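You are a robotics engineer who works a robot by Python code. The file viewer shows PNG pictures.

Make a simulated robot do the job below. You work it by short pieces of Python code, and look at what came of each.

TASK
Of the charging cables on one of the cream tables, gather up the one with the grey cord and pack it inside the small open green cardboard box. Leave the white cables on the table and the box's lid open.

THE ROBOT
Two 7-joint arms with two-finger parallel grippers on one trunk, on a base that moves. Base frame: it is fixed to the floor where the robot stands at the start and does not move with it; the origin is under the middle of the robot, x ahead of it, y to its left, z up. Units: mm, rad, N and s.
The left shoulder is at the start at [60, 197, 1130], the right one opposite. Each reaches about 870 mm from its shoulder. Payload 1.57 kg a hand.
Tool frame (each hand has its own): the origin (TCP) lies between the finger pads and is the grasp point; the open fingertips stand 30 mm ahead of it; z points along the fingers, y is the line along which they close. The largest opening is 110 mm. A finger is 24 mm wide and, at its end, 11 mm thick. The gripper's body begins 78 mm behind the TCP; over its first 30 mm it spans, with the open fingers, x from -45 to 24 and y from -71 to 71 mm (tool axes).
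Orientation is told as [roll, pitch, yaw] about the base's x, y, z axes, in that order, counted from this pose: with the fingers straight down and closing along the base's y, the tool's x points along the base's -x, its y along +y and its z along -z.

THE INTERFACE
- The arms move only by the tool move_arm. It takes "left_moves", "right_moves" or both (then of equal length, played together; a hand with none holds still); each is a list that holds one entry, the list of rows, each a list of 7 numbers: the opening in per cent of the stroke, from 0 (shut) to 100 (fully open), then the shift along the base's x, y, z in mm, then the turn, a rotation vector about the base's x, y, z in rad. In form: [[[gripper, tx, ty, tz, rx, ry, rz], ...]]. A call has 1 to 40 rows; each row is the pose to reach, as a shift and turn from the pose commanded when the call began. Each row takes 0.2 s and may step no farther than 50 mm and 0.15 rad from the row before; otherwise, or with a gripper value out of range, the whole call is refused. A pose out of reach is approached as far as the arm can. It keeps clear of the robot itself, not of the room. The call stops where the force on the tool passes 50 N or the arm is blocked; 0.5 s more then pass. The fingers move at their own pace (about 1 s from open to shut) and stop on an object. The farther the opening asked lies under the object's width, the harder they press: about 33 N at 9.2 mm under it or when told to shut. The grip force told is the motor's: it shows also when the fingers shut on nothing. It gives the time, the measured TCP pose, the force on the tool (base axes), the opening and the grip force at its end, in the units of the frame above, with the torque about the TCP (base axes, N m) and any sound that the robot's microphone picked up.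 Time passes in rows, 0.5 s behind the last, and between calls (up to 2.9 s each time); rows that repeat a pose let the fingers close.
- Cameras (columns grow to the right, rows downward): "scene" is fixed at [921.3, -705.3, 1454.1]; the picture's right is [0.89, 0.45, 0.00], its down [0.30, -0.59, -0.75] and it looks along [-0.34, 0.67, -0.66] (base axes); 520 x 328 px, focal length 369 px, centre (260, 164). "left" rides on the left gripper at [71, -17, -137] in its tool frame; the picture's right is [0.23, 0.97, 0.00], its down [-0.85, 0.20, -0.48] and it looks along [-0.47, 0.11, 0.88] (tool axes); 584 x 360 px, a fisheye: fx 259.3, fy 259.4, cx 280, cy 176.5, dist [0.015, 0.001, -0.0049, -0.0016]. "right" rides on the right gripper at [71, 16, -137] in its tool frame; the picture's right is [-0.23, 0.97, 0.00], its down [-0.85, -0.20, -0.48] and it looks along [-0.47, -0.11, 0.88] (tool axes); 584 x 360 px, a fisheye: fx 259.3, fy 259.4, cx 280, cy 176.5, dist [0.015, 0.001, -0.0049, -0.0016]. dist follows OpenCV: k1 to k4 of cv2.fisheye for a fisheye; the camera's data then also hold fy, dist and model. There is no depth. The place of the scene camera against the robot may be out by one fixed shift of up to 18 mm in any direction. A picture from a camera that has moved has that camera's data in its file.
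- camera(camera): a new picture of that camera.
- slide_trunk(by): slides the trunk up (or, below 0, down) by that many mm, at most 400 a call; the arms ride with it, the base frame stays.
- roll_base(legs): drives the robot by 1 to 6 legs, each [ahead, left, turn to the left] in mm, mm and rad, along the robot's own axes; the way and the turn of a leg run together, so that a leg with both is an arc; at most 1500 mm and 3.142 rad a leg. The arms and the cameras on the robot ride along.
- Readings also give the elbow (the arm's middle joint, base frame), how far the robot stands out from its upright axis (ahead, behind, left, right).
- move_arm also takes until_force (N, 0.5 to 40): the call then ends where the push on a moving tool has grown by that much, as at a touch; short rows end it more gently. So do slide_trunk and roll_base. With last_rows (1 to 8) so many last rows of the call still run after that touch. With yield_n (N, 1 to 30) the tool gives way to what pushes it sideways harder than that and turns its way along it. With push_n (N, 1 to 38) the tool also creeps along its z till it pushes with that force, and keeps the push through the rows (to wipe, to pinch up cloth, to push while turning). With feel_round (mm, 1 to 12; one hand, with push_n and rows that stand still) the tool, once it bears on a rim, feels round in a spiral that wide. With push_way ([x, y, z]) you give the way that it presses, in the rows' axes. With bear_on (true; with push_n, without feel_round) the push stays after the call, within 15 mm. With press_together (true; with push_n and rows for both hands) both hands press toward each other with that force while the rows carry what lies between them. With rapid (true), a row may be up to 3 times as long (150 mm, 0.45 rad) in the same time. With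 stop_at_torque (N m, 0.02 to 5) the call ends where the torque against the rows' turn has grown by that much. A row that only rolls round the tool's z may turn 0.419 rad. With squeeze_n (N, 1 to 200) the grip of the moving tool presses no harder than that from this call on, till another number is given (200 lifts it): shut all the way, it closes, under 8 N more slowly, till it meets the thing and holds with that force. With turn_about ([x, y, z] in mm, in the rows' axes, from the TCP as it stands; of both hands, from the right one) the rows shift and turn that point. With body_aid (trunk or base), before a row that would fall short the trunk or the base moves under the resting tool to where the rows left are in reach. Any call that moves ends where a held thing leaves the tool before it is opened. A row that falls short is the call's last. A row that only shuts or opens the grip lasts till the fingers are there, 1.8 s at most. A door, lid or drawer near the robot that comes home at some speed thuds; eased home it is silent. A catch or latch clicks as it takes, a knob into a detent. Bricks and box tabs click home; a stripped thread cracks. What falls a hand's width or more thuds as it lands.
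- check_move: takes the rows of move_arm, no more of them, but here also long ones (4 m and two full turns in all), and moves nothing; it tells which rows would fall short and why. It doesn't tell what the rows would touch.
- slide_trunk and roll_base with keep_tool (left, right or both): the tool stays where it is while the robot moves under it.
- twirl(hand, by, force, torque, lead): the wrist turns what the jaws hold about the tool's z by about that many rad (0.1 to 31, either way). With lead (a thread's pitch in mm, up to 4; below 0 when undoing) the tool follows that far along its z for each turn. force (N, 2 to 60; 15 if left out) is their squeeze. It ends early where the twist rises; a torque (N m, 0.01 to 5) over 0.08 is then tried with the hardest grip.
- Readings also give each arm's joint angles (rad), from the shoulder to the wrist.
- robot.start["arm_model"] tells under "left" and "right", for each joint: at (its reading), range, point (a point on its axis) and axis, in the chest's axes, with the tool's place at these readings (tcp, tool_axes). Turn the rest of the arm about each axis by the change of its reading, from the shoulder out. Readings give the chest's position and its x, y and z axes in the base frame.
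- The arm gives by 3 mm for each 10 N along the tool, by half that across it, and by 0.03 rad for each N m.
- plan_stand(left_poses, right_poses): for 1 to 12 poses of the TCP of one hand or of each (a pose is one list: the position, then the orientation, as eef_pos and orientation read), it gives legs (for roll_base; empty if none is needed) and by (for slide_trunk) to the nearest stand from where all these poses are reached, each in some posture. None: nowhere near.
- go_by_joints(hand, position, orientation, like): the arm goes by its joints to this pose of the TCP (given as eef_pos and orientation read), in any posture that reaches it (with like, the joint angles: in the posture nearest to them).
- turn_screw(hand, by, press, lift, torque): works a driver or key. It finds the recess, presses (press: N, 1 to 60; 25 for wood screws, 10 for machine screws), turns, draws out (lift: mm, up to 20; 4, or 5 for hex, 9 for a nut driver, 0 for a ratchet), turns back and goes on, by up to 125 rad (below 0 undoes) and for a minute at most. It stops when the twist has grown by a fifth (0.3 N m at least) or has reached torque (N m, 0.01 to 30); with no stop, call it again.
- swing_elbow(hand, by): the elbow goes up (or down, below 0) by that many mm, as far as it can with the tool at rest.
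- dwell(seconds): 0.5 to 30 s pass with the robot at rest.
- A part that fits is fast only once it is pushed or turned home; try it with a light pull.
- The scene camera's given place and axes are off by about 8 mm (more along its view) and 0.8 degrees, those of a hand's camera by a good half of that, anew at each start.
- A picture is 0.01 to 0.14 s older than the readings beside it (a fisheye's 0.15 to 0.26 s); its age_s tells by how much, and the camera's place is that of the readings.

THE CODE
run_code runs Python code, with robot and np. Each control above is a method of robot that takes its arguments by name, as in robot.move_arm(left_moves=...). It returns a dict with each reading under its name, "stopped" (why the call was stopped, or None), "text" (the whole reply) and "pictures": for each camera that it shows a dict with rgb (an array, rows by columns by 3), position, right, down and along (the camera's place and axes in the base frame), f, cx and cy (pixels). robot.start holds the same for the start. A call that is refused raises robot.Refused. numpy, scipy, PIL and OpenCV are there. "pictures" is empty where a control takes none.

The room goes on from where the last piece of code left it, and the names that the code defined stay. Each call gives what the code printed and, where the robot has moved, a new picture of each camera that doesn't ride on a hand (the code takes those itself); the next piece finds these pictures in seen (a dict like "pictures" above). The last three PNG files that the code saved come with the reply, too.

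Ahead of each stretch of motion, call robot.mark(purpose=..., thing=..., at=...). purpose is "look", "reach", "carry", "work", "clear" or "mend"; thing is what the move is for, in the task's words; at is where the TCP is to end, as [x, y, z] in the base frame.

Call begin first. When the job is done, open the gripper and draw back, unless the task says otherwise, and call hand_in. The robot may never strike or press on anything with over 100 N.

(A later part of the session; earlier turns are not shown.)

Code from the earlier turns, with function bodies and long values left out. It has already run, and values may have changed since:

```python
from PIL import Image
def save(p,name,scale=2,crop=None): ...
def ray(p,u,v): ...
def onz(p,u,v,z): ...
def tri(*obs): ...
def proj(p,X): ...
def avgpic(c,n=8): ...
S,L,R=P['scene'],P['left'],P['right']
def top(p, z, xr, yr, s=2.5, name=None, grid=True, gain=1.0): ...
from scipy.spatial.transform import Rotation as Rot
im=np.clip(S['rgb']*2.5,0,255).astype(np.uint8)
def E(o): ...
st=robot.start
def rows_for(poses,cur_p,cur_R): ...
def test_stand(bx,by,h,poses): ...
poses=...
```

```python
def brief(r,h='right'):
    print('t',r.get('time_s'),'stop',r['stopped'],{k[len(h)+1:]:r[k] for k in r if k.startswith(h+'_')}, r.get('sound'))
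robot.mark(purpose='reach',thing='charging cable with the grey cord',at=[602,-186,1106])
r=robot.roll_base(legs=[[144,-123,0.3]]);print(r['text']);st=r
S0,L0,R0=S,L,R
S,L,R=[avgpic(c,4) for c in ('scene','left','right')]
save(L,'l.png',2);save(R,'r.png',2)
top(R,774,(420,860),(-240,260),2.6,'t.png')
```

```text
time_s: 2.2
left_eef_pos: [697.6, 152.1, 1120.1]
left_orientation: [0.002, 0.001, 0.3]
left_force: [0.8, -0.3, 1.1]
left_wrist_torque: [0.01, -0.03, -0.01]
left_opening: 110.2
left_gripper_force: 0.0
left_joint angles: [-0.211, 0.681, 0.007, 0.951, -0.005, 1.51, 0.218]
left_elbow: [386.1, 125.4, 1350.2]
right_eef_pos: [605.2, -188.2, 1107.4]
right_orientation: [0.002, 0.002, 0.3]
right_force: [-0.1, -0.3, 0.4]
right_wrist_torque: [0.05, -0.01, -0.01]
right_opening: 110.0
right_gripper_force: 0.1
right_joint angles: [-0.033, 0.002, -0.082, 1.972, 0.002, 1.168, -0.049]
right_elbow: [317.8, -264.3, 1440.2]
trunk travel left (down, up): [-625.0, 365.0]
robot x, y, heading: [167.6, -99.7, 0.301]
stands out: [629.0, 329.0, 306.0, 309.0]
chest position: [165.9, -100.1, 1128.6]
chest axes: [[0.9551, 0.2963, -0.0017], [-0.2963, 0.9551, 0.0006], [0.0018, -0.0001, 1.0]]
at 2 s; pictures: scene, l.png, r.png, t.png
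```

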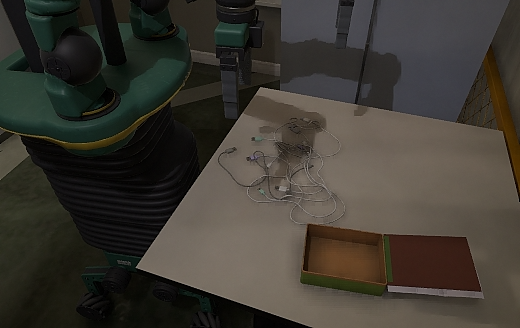

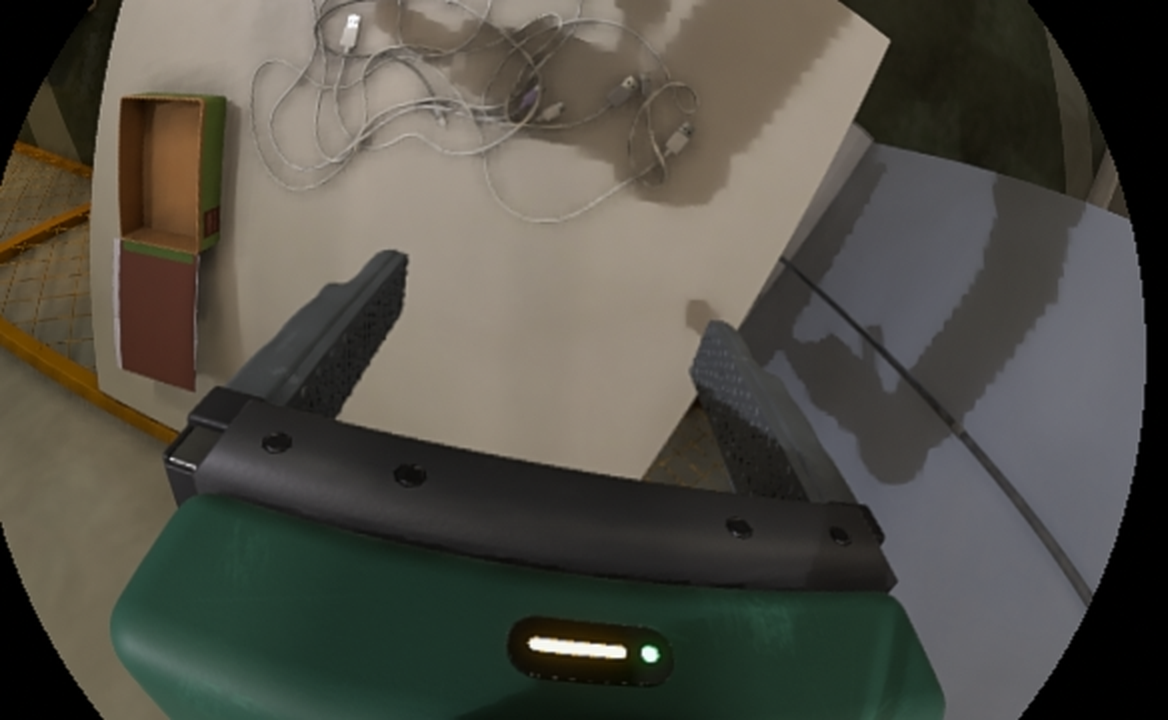

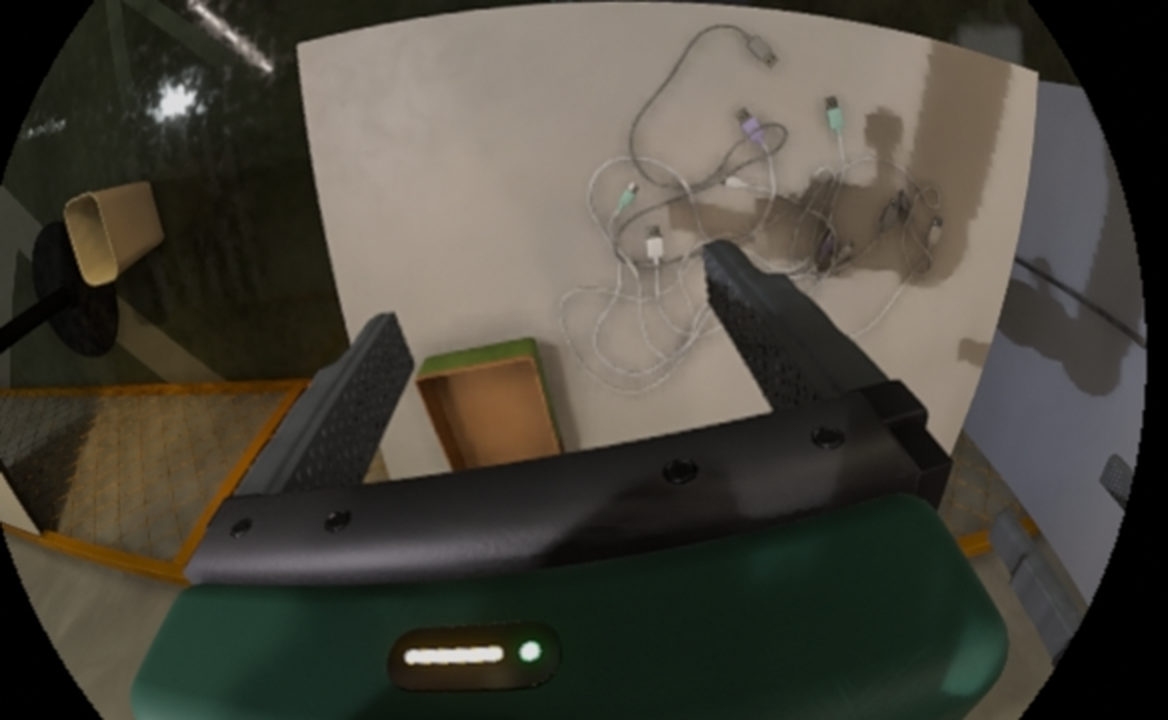

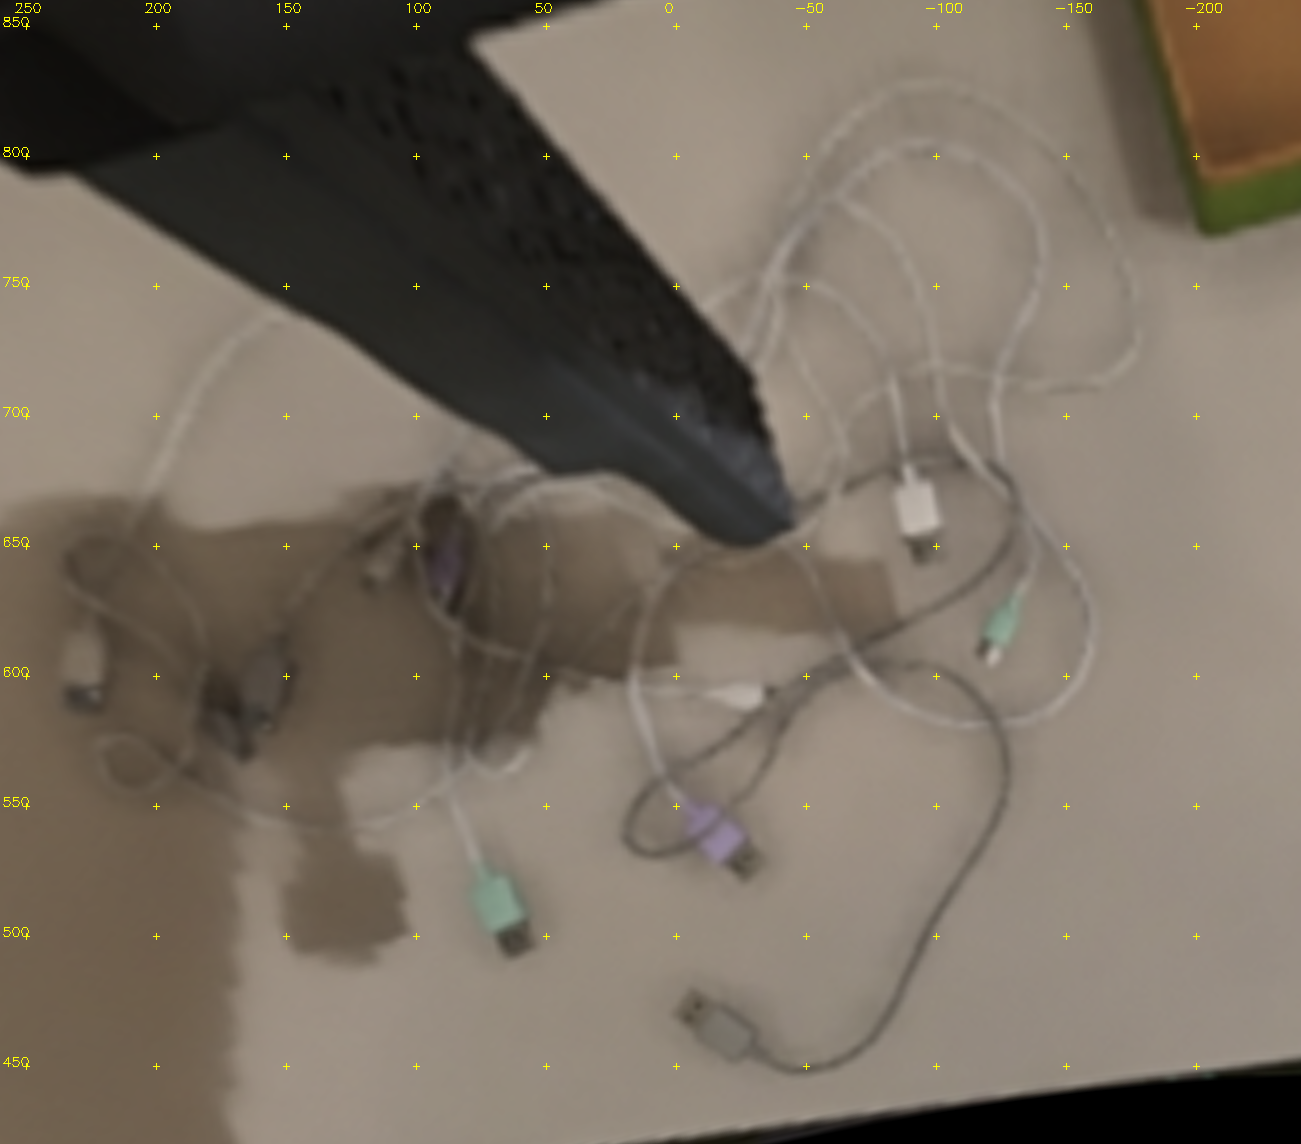

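```python
from scipy.interpolate import PchipInterpolator, CubicSpline
cmd={h:np.array([*st[h+'_eef_pos'],*st[h+'_orientation'],100.]) for h in ('left','right')}
def plan(h,wps,step=40,rstep=0.12,ease=True,n=None):
    W=np.array([cmd[h]]+[list(w) for w in wps],float)
    d=[max(np.linalg.norm(b[:3]-a[:3])/step,(E(b[3:6])*E(a[3:6]).inv()).magnitude()/rstep,1e-3) for a,b in zip(W[:-1],W[1:])]
    t=np.r_[0,np.cumsum(d)];f=PchipInterpolator(t,W,axis=0)
    N=n or int(np.ceil(t[-1]*1.08+(1.6 if ease else 0)))
    w=np.ones(N)
    if ease and N>=4: w[0]=w[-1]=0.4;w[1]=w[-2]=0.8
    return f(np.cumsum(w)/w.sum()*t[-1])
def torows(h,Q):
    return [rows_for([(np.clip(q[6],0,100),q[:3],E(q[3:6])) for q in Q],cmd[h][:3],E(cmd[h][3:6]))]
def run(h,Q,check=True,**kw):
    global st
    rows=torows(h,Q)
    if check:
        c=robot.check_move(**{h+'_moves':rows})
        if 'short' in c['text'] and 'would fall short' in c['text']:
            print('CHECK',c['text']);return None
    r=robot.move_arm(**{h+'_moves':rows},**kw);st=r
    if r['stopped']: cmd[h]=np.array([*r[h+'_eef_pos'],*r[h+'_orientation'],Q[-1][6]])
    else: cmd[h]=np.array(Q[-1],float)
    brief(r,h);return r
robot.mark(purpose='reach',thing='charging cable with the grey cord',at=[468,-18,803])
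Q=plan('right',[[510,-65,895,0,0,0.78,70]]);print(len(Q),robot.check_move(right_moves=torows('right',Q))['text'])
r=run('right',Q)
R1=R;R=avgpic('right',8);print(R['position'])
save(R,'r.png',2)
top(R,774,(430,730),(-180,100),4.5,'t.png')
```

```text
9 every row is in reach
t 5.2 stop None {'eef_pos': [510.1, -63.9, 897.5], 'orientation': [-0.005, -0.004, 0.786], 'force': [0.6, 0.3, -1.1], 'wrist_torque': [0.01, 0.03, 0.03], 'opening': 76.2, 'gripper_force': 0.0, 'joint angles': [-0.333, 0.365, 0.112, 2.344, -0.108, 0.431, 0.052], 'elbow': [391.8, -183.7, 1406.4]} None
[ 445.4 -101.4 1035.5]
at 5 s; pictures: scene, r.png, t.png
```

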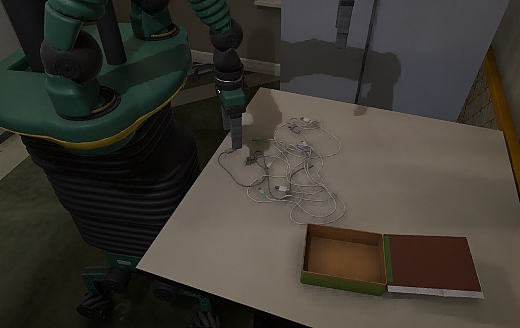

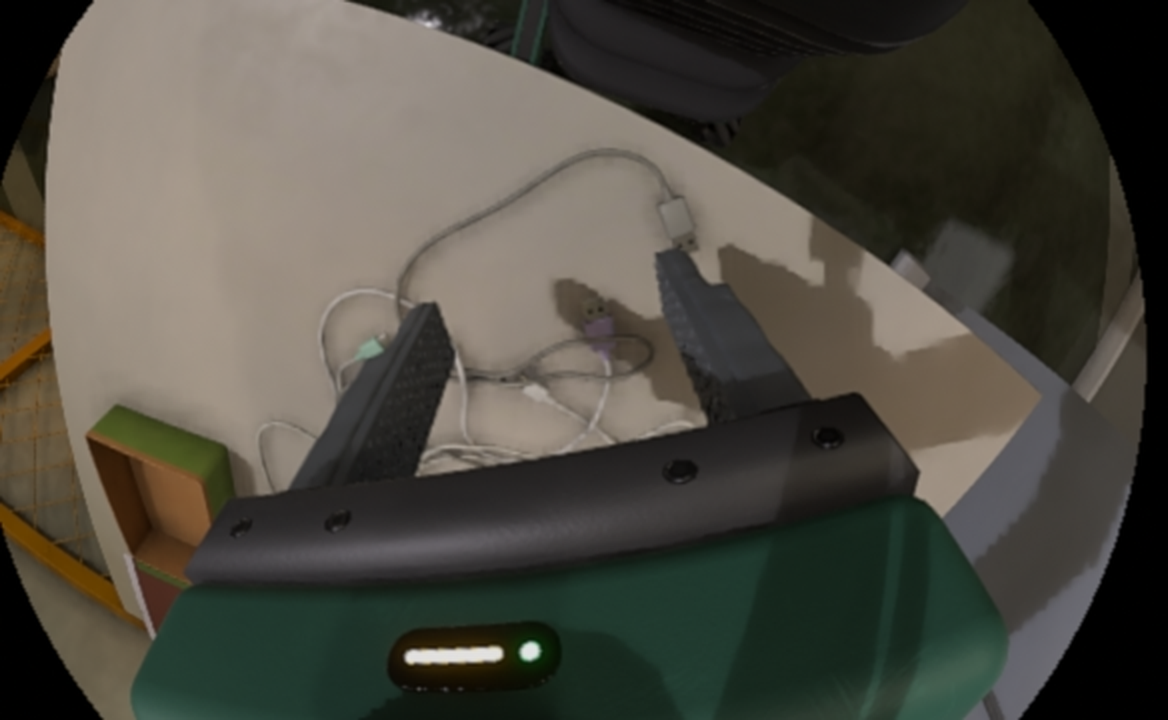

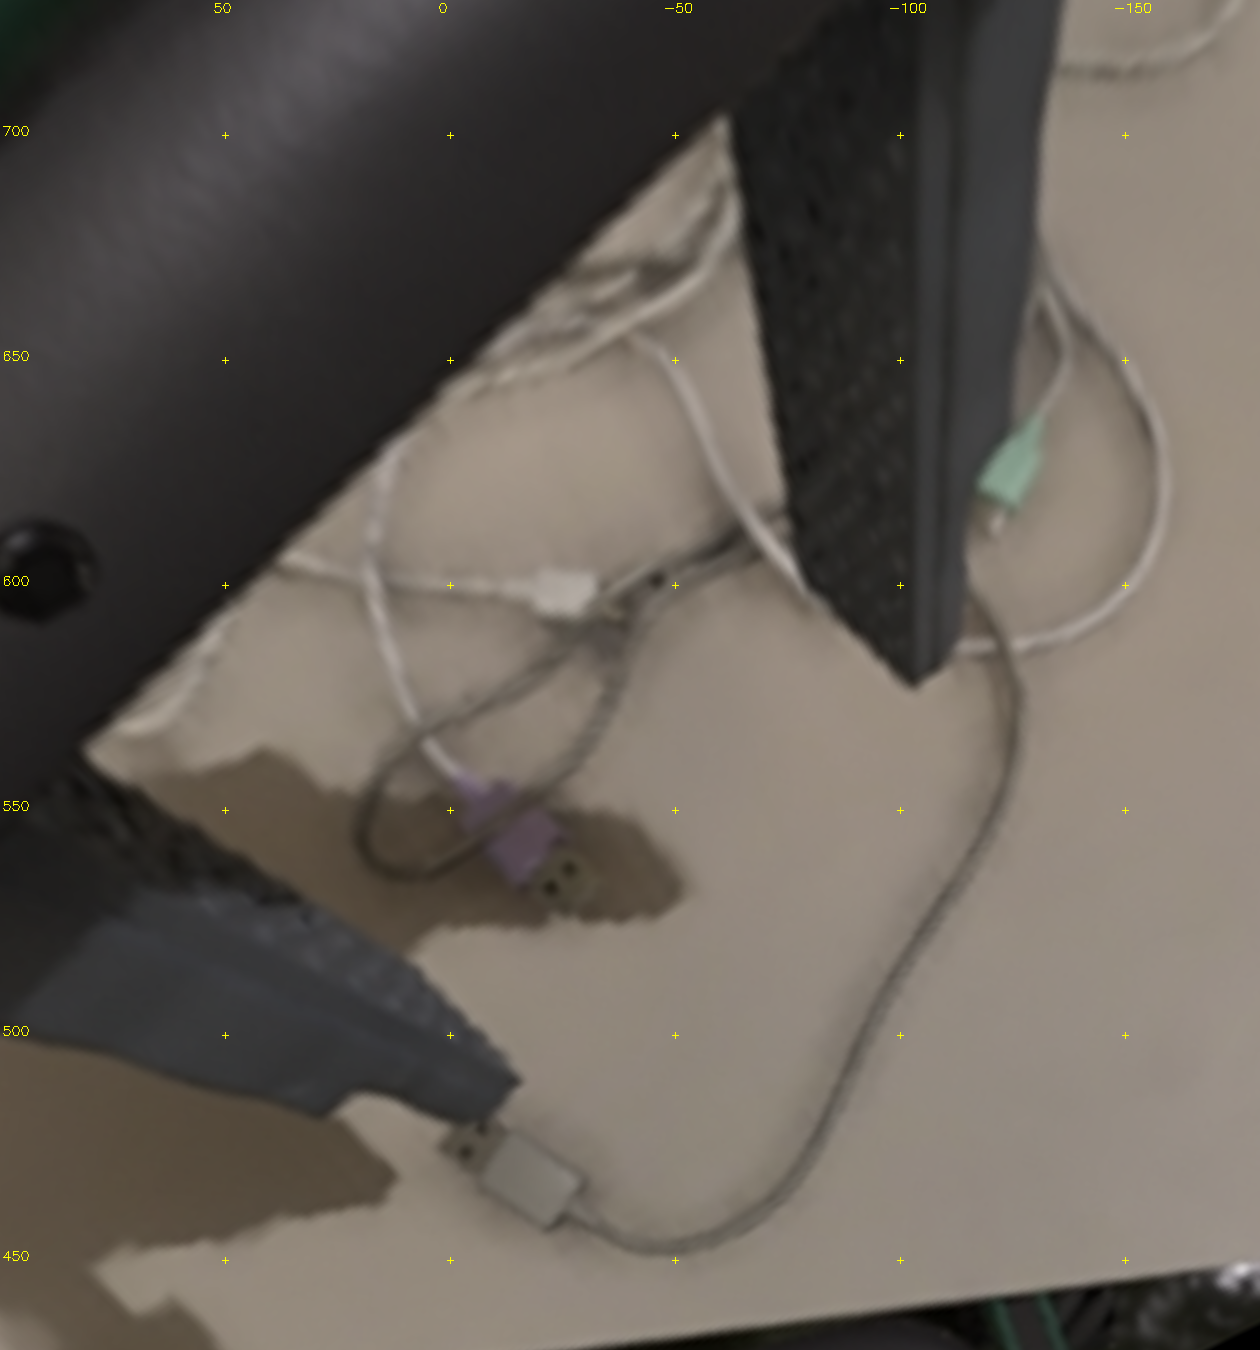

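```python
R2=R
print(tri((R0,385.5,103.5),(R1,380,23.5),(R2,338,108.5)))
print(tri((R0,515.5,52.5),(R1,519,36),(R2,520,199)))
r=run('right',plan('right',[[472,-23,845,0,0,0.94,42],[468,-18,822,0,0,0.96,38]],step=25))
R=avgpic('right',4)
save(R,'r.png',4,(160,80,400,260))
top(R,776,(420,560),(-90,50),7,'t.png')
```

```text
(array([464.4, -19.5, 776.3]), [np.float64(2.7), np.float64(1.9), np.float64(3.2)])
(array([381.2, 346.1, 777. ]), [np.float64(2.5), np.float64(3.7), np.float64(4.8)])
t 7.1 stop None {'eef_pos': [469.1, -16.2, 824.4], 'orientation': [-0.004, 0.005, 0.96], 'force': [0.0, -0.3, -0.2], 'wrist_torque': [0.01, -0.02, 0.01], 'opening': 43.2, 'gripper_force': 0.1, 'joint angles': [-0.485, 0.628, 0.162, 2.288, -0.403, 0.255, 0.351], 'elbow': [425.0, -119.2, 1359.6]} None
at 7 s; pictures: scene, r.png, t.png
```

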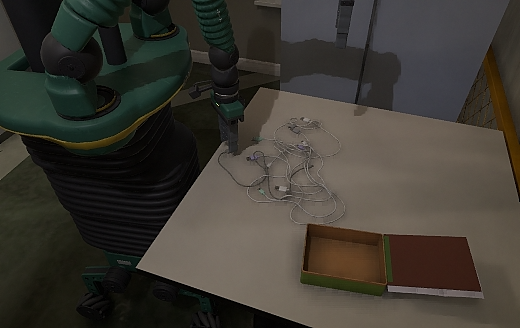

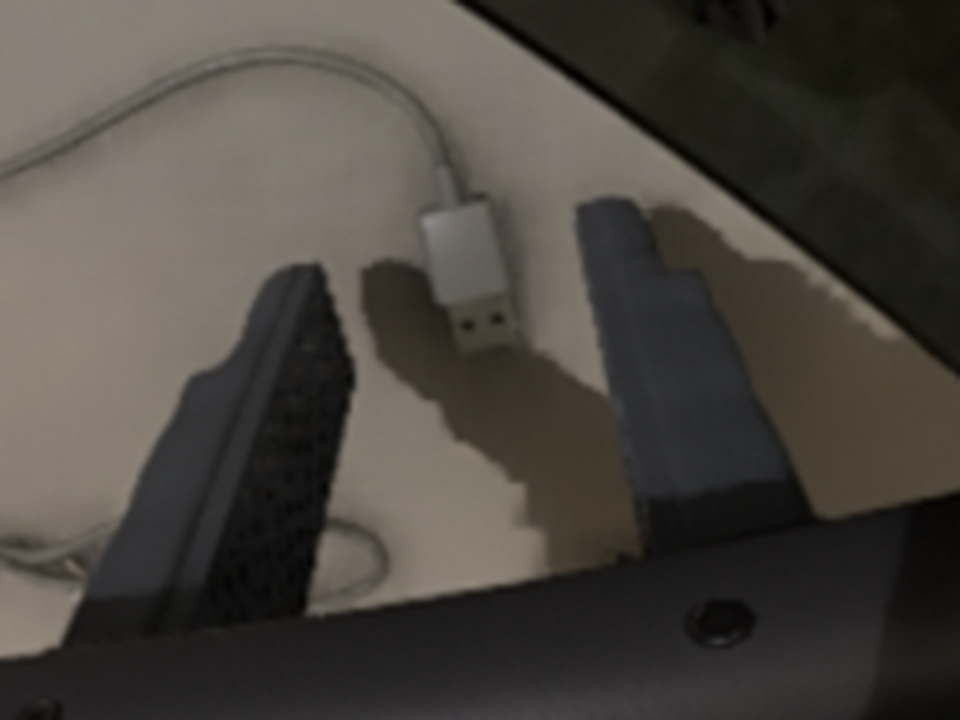

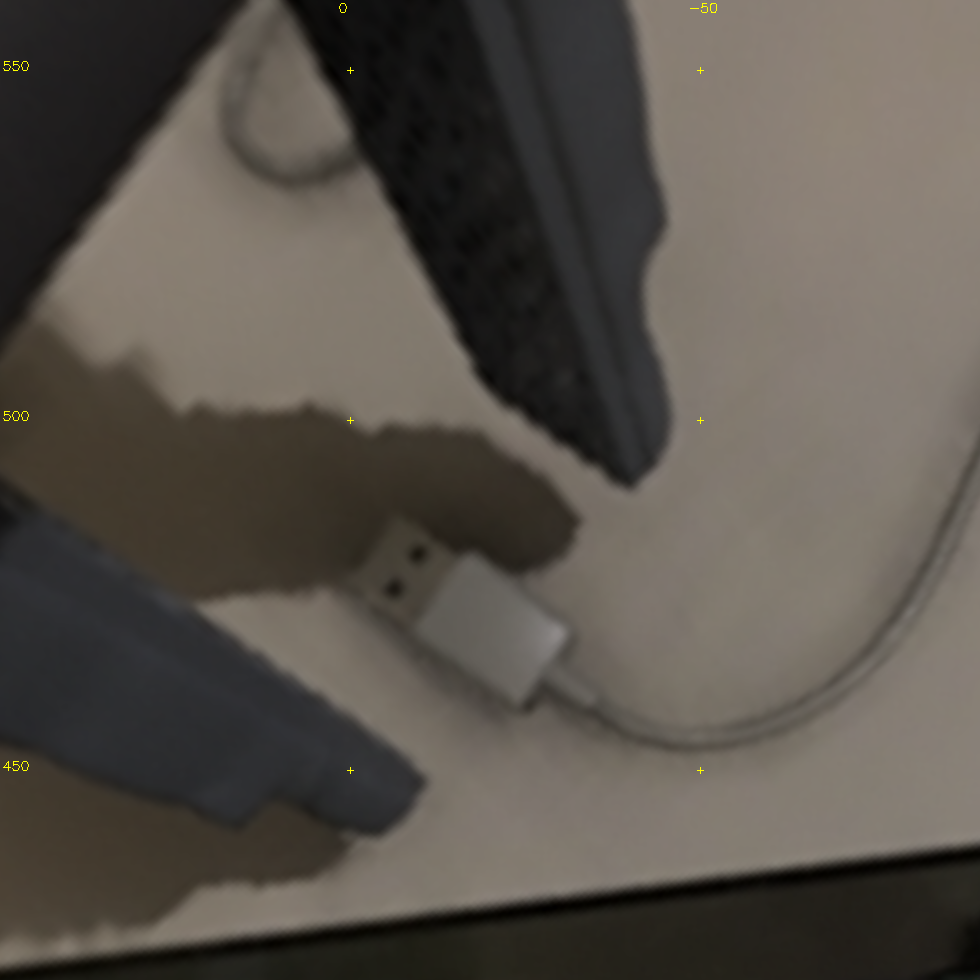

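```python
R3=R
print(tri((R2,338,108.5),(R3,160+466/4-.4,80+252/4-.4)))
print(tri((R1,380,23.5),(R2,338,108.5),(R3,160+466/4-.4,80+252/4-.4),(L0,240,17)))
T0=np.diag([-1.,1,-1])
def tool(pt,r=None,h='right'):
    r=r or st
    return np.array(r[h+'_eef_pos'])+E(r[h+'_orientation']).apply(T0@np.array(pt,float))
for pt in ([12,21.6,30],[12,-21.6,30],[-12,-21.6,30]):
    print((proj(R3,tool(pt))[0]+.4-[160,80])*4)
```

```text
(array([466.3, -22.4, 787.4]), [np.float64(0.5), np.float64(0.5)])
(array([468.8, -17.4, 772.9]), [np.float64(6.5), np.float64(1.1), np.float64(2.6), np.float64(6.3)])
[588.48846221 212.29783376]
[345.38771067 266.26400011]
[382.25617739 383.88793946]
at 7 s; pictures: none, as the robot has not moved
```

```python
c=cmd['right'].copy()
Q=[[467.5,-18.8,z,0,0,0.96,g] for z,g in zip([817,812,809,806.5,804,802,800,798,796,794],[35,32,30,30,30,30,30,30,30,30])]
r=run('right',np.array(Q),until_force=2.5)
```

```text
t 9.6 stop stopped in row 10 (right hand): the force on the tool changed by as much as was asked; the commanded pose now lies on the row's line, as far along as the tool got {'eef_pos': [465.9, -16.1, 799.7], 'orientation': [-0.004, -0.002, 0.959], 'force': [0.2, 0.6, 2.2], 'wrist_torque': [0.02, -0.01, 0.02], 'opening': 32.2, 'gripper_force': 0.1, 'joint angles': [-0.468, 0.714, 0.187, 2.274, -0.682, 0.202, 0.621], 'elbow': [437.7, -108.6, 1341.9]} None
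at 10 s; pictures: scene
```

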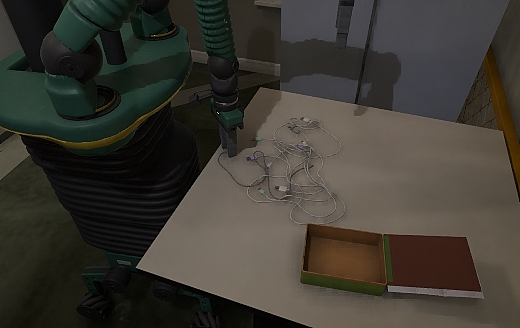

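```python
cmd['right']=np.array([467.5,-18.8,799.7,0,0,0.96,30])
Q=[[467.5,-18.8,801,0,0,0.96,25],[467.5,-18.8,801,0,0,0.96,0]]
r=run('right',np.array(Q),squeeze_n=20)
R=avgpic('right',3)
save(R,'r.png',4,(160,80,400,260))
```

```text
t 10.7 stop None {'eef_pos': [466.4, -15.5, 803.2], 'orientation': [-0.003, -0.001, 0.959], 'force': [0.4, -0.1, -0.4], 'wrist_torque': [0.01, -0.02, 0.02], 'opening': 14.7, 'gripper_force': 18.9, 'joint angles': [-0.452, 0.71, 0.201, 2.272, -0.677, 0.216, 0.613], 'elbow': [439.7, -110.2, 1342.5]} None
at 11 s; pictures: scene, r.png
```

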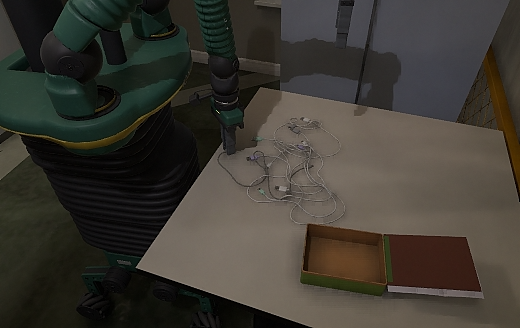

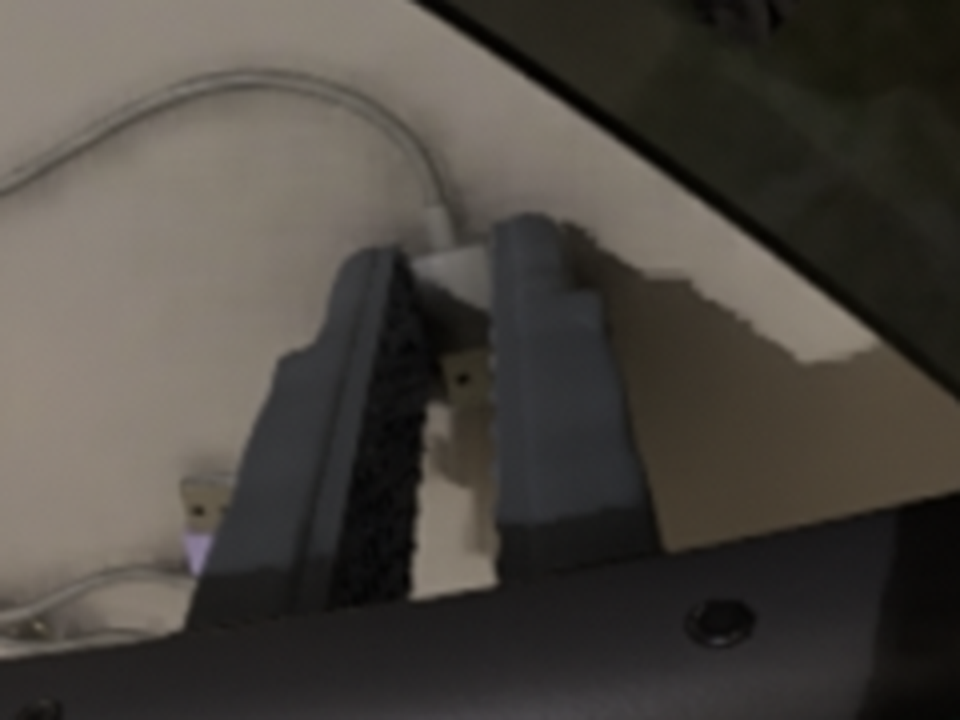

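```python
Sref=S0;Lref=L
def look(gain=1.5):
    global S,L,R
    S,L,R=[avgpic(c,4) for c in ('scene','left','right')]
robot.mark(purpose='work',thing='charging cable with the grey cord',at=[575,-400,880])
r=run('right',plan('right',[[474,-35,835,0,0,0.96,0],[520,-200,865,0,0,0.85,0],[575,-400,880,0,0,0.65,0]],step=28),until_force=None) if False else run('right',plan('right',[[474,-35,835,0,0,0.96,0],[520,-200,865,0,0,0.85,0],[575,-400,880,0,0,0.65,0]],step=28))
look()
top(S,772,(420,860),(-450,260),1.9,'t.png',gain=1.5)
save(R,'r.png',2)
```

```text
t 15.3 stop None {'eef_pos': [575.8, -398.9, 879.7], 'orientation': [-0.003, -0.003, 0.653], 'force': [-0.2, -0.2, 0.1], 'wrist_torque': [-0.06, 0.04, -0.02], 'opening': 14.7, 'gripper_force': 19.0, 'joint angles': [1.112, 0.483, 0.442, 2.297, -0.48, 0.44, -0.628], 'elbow': [410.0, -385.8, 1391.9]} None
at 15 s; pictures: scene, t.png, r.png
```

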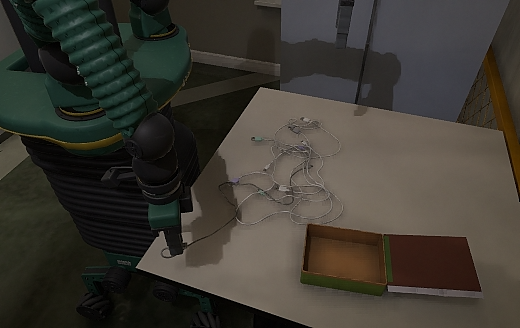

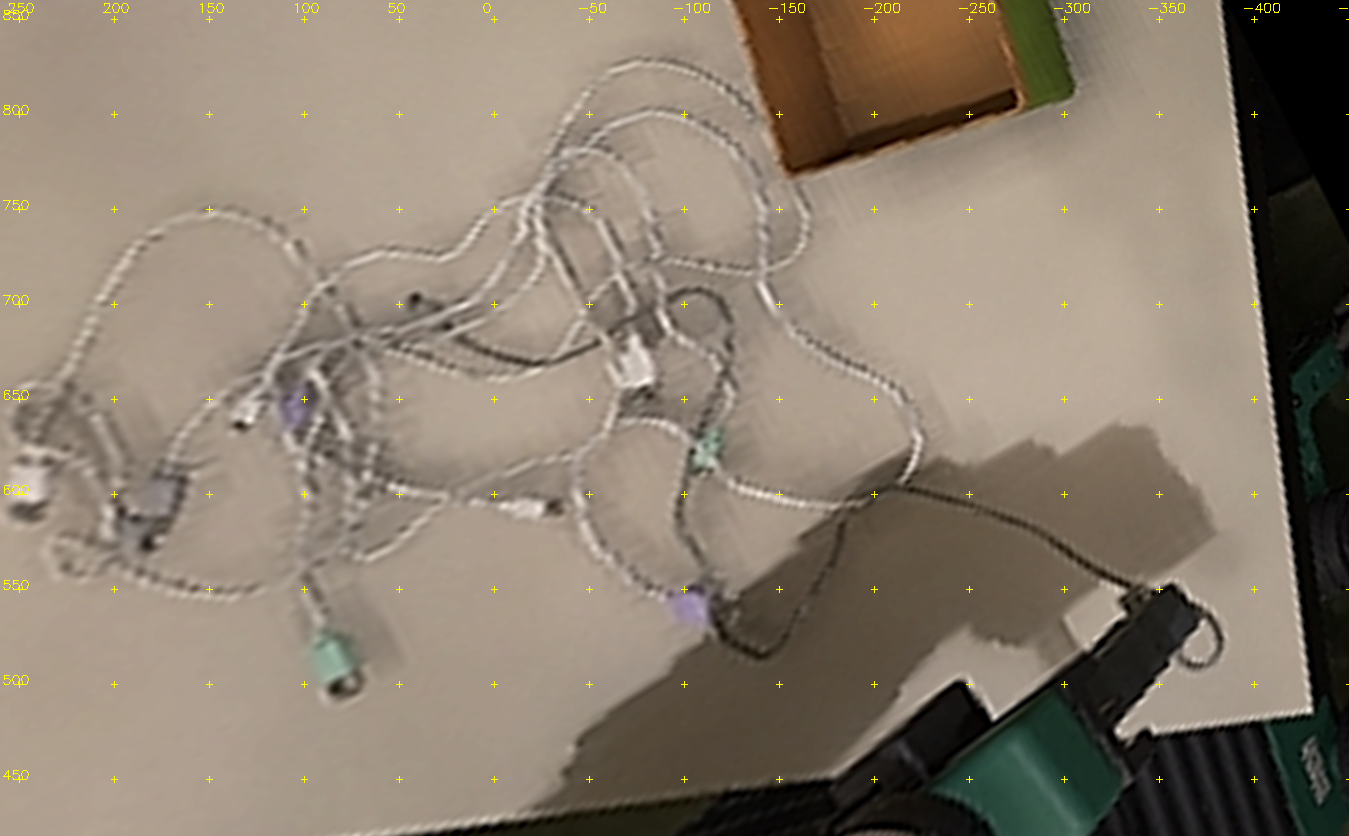

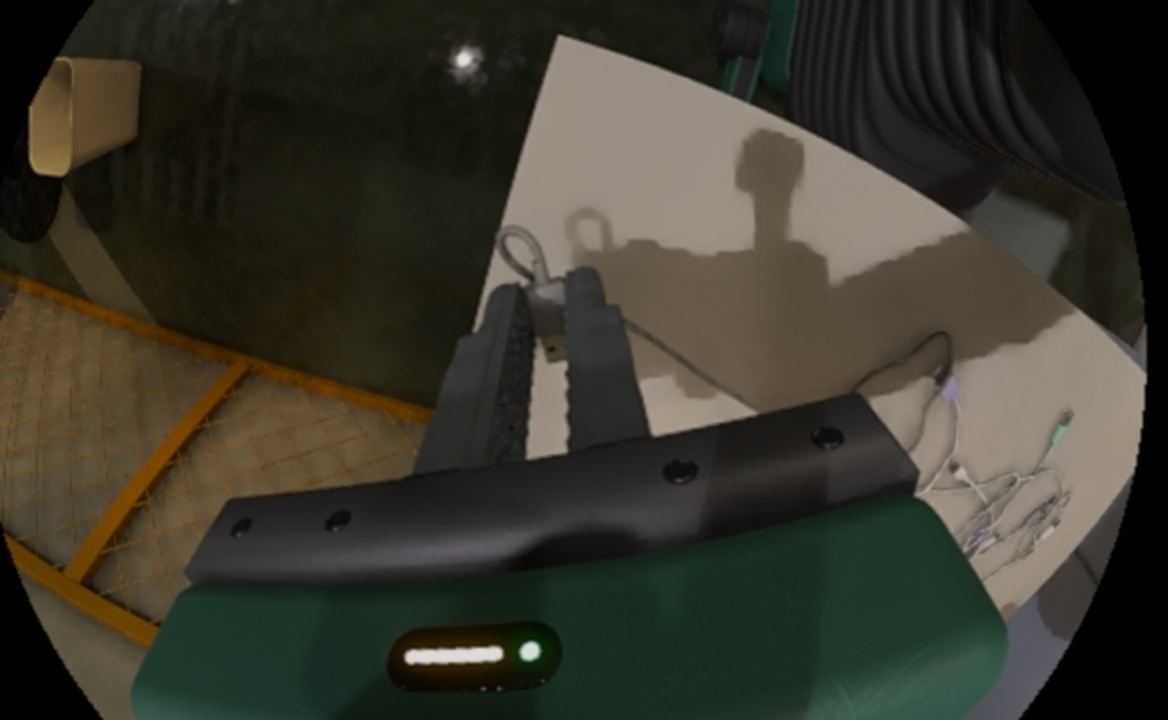

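```python
S=avgpic('scene',10);L=avgpic('left',8);R=avgpic('right',8)
def sv(p,name,scale,crop,gain=1.0):
    q=dict(p);q['rgb']=np.clip(p['rgb']*gain,0,255).astype(np.uint8);save(q,name,scale,crop)
sv(S,'s.png',9,(200,140,350,245),1.7)
sv(L,'l.png',7,(100,0,300,110),1.2)
sv(R,'r.png',8,(400,150,560,310),1.4)
```

```text
at 15 s; pictures: s.png, l.png, r.png
```

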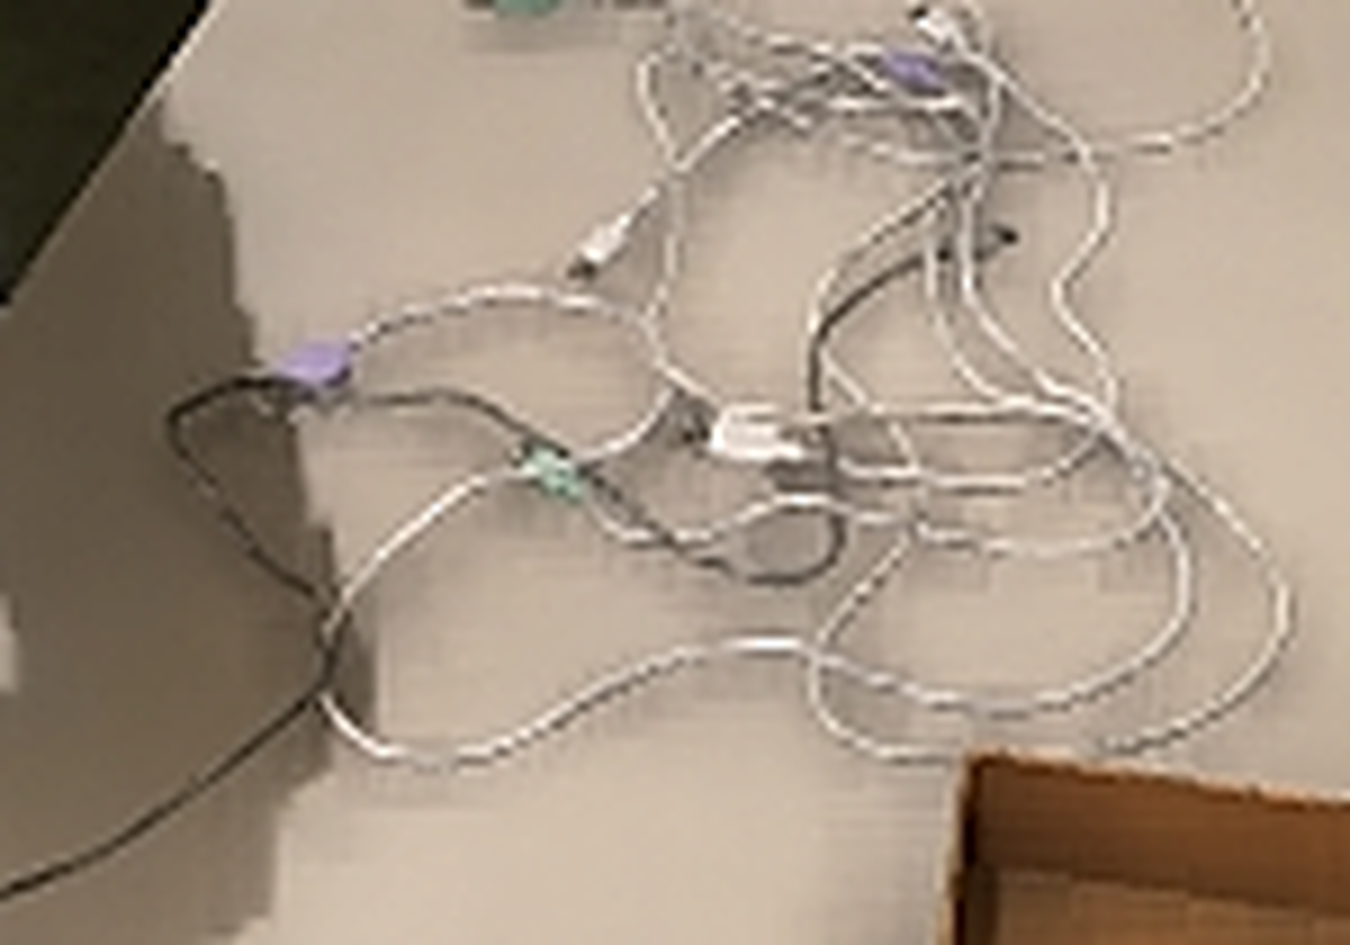

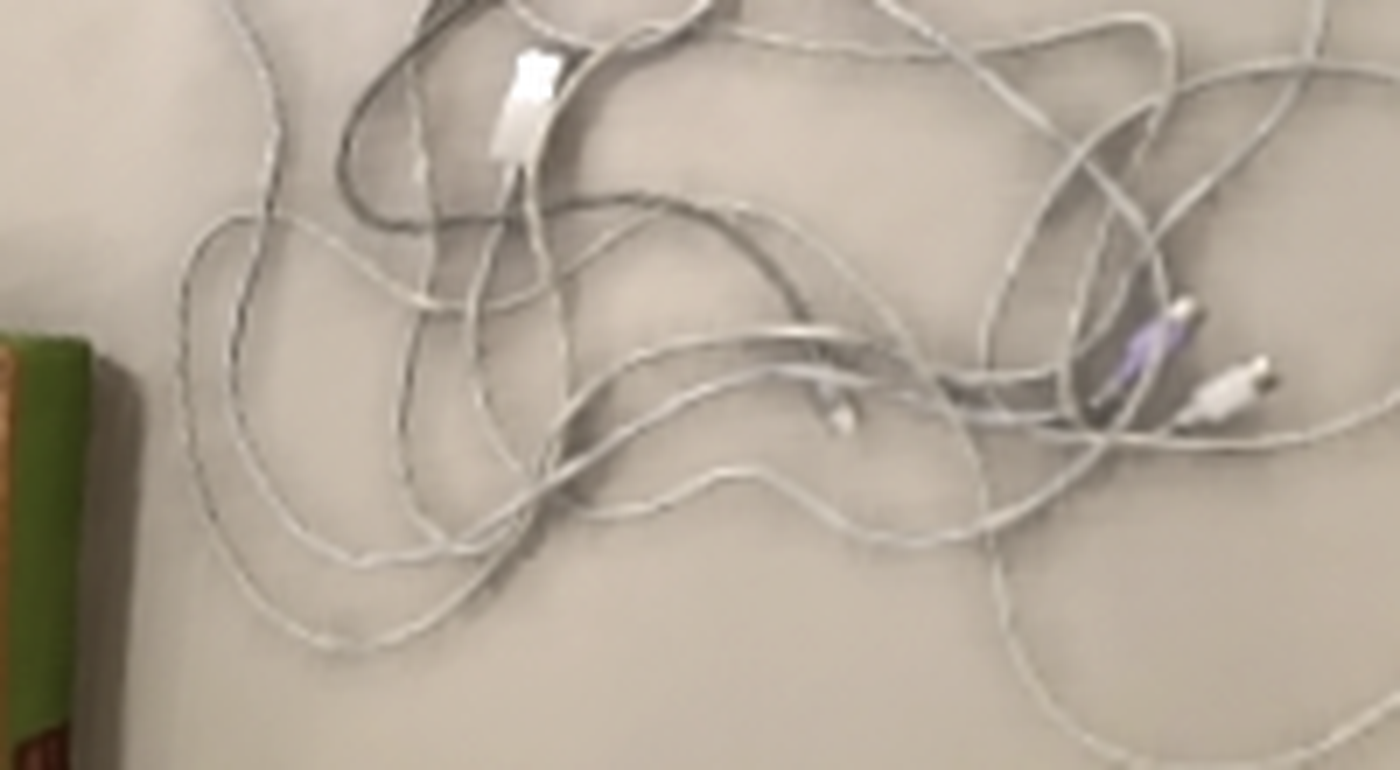

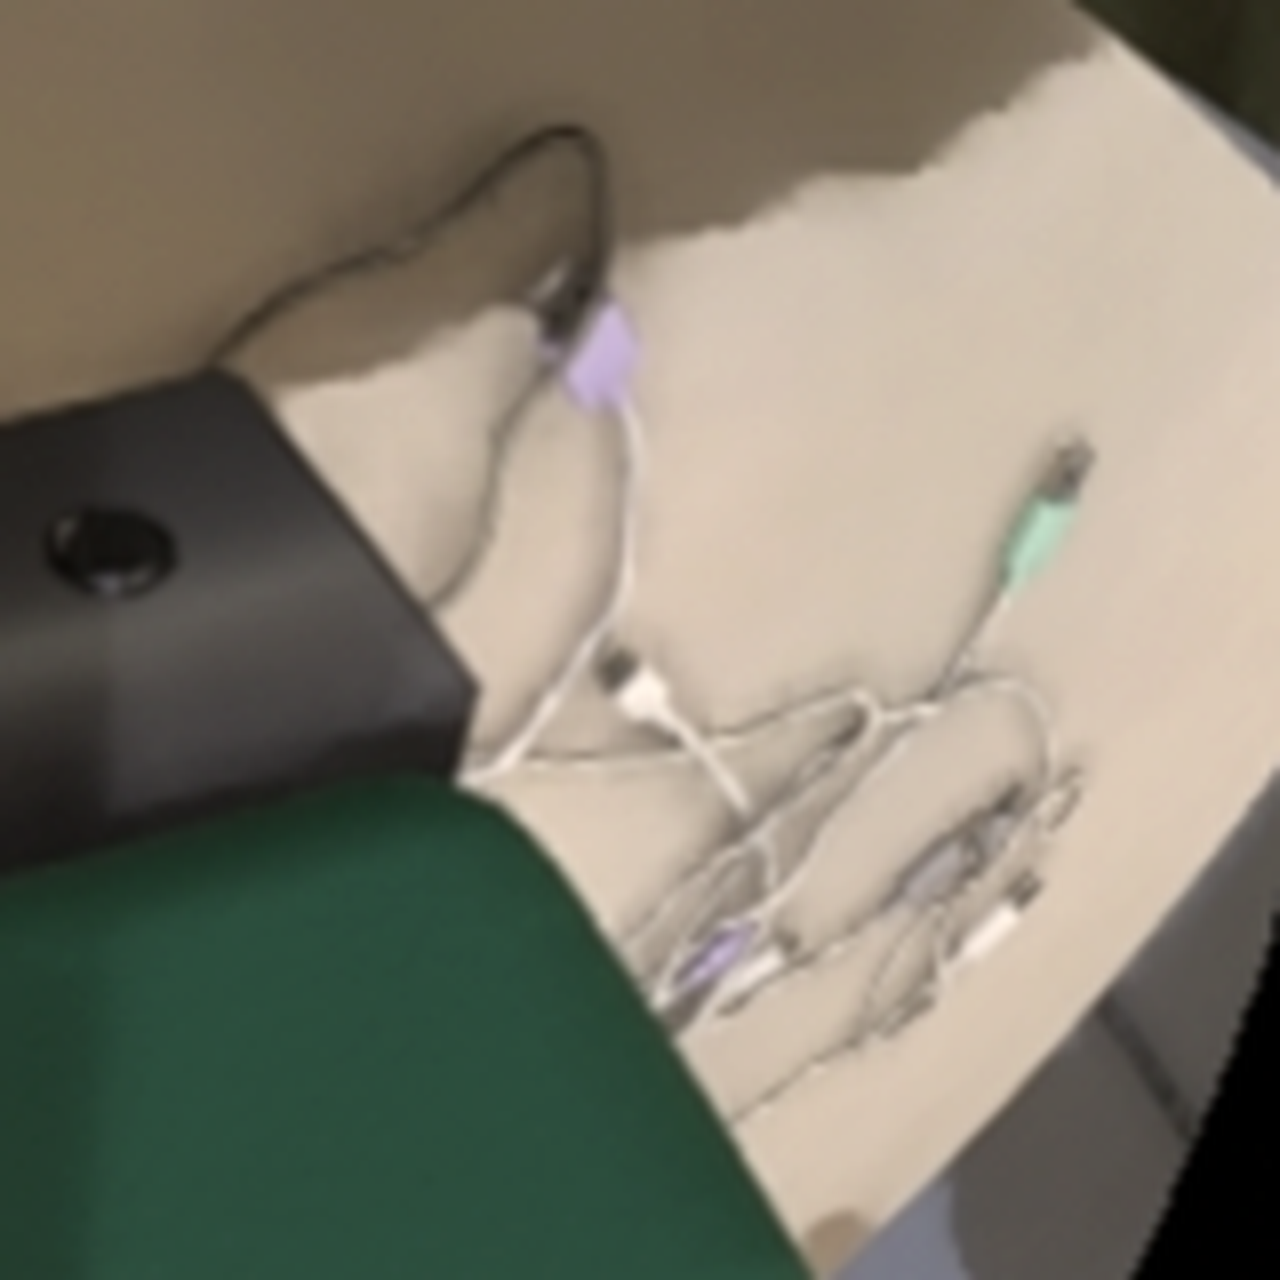

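```python
top(L,773,(560,860),(-240,150),3,'l0.png')
cmd['left']=np.array([*st['left_eef_pos'],0,0,0.3,100.])
robot.mark(purpose='reach',thing='white cables',at=[635,-68,806])
r=run('left',plan('left',[[660,10,950,0,0,0.3,30],[642,-52,850,0,0,0.3,3]],step=42))
look()
top(L,774,(520,780),(-260,60),4,'t.png');save(L,'l.png',2)
```

```text
t 19.0 stop None {'eef_pos': [642.1, -51.5, 853.0], 'orientation': [-0.003, 0.002, 0.305], 'force': [-0.4, -1.0, -0.6], 'wrist_torque': [-0.02, 0.01, 0.01], 'opening': 3.9, 'gripper_force': 0.1, 'joint angles': [-0.485, 0.897, 0.192, 1.497, -0.213, 0.764, 0.763], 'elbow': [420.0, 47.5, 1297.8]} None
at 19 s; pictures: scene, l0.png, t.png, l.png
```

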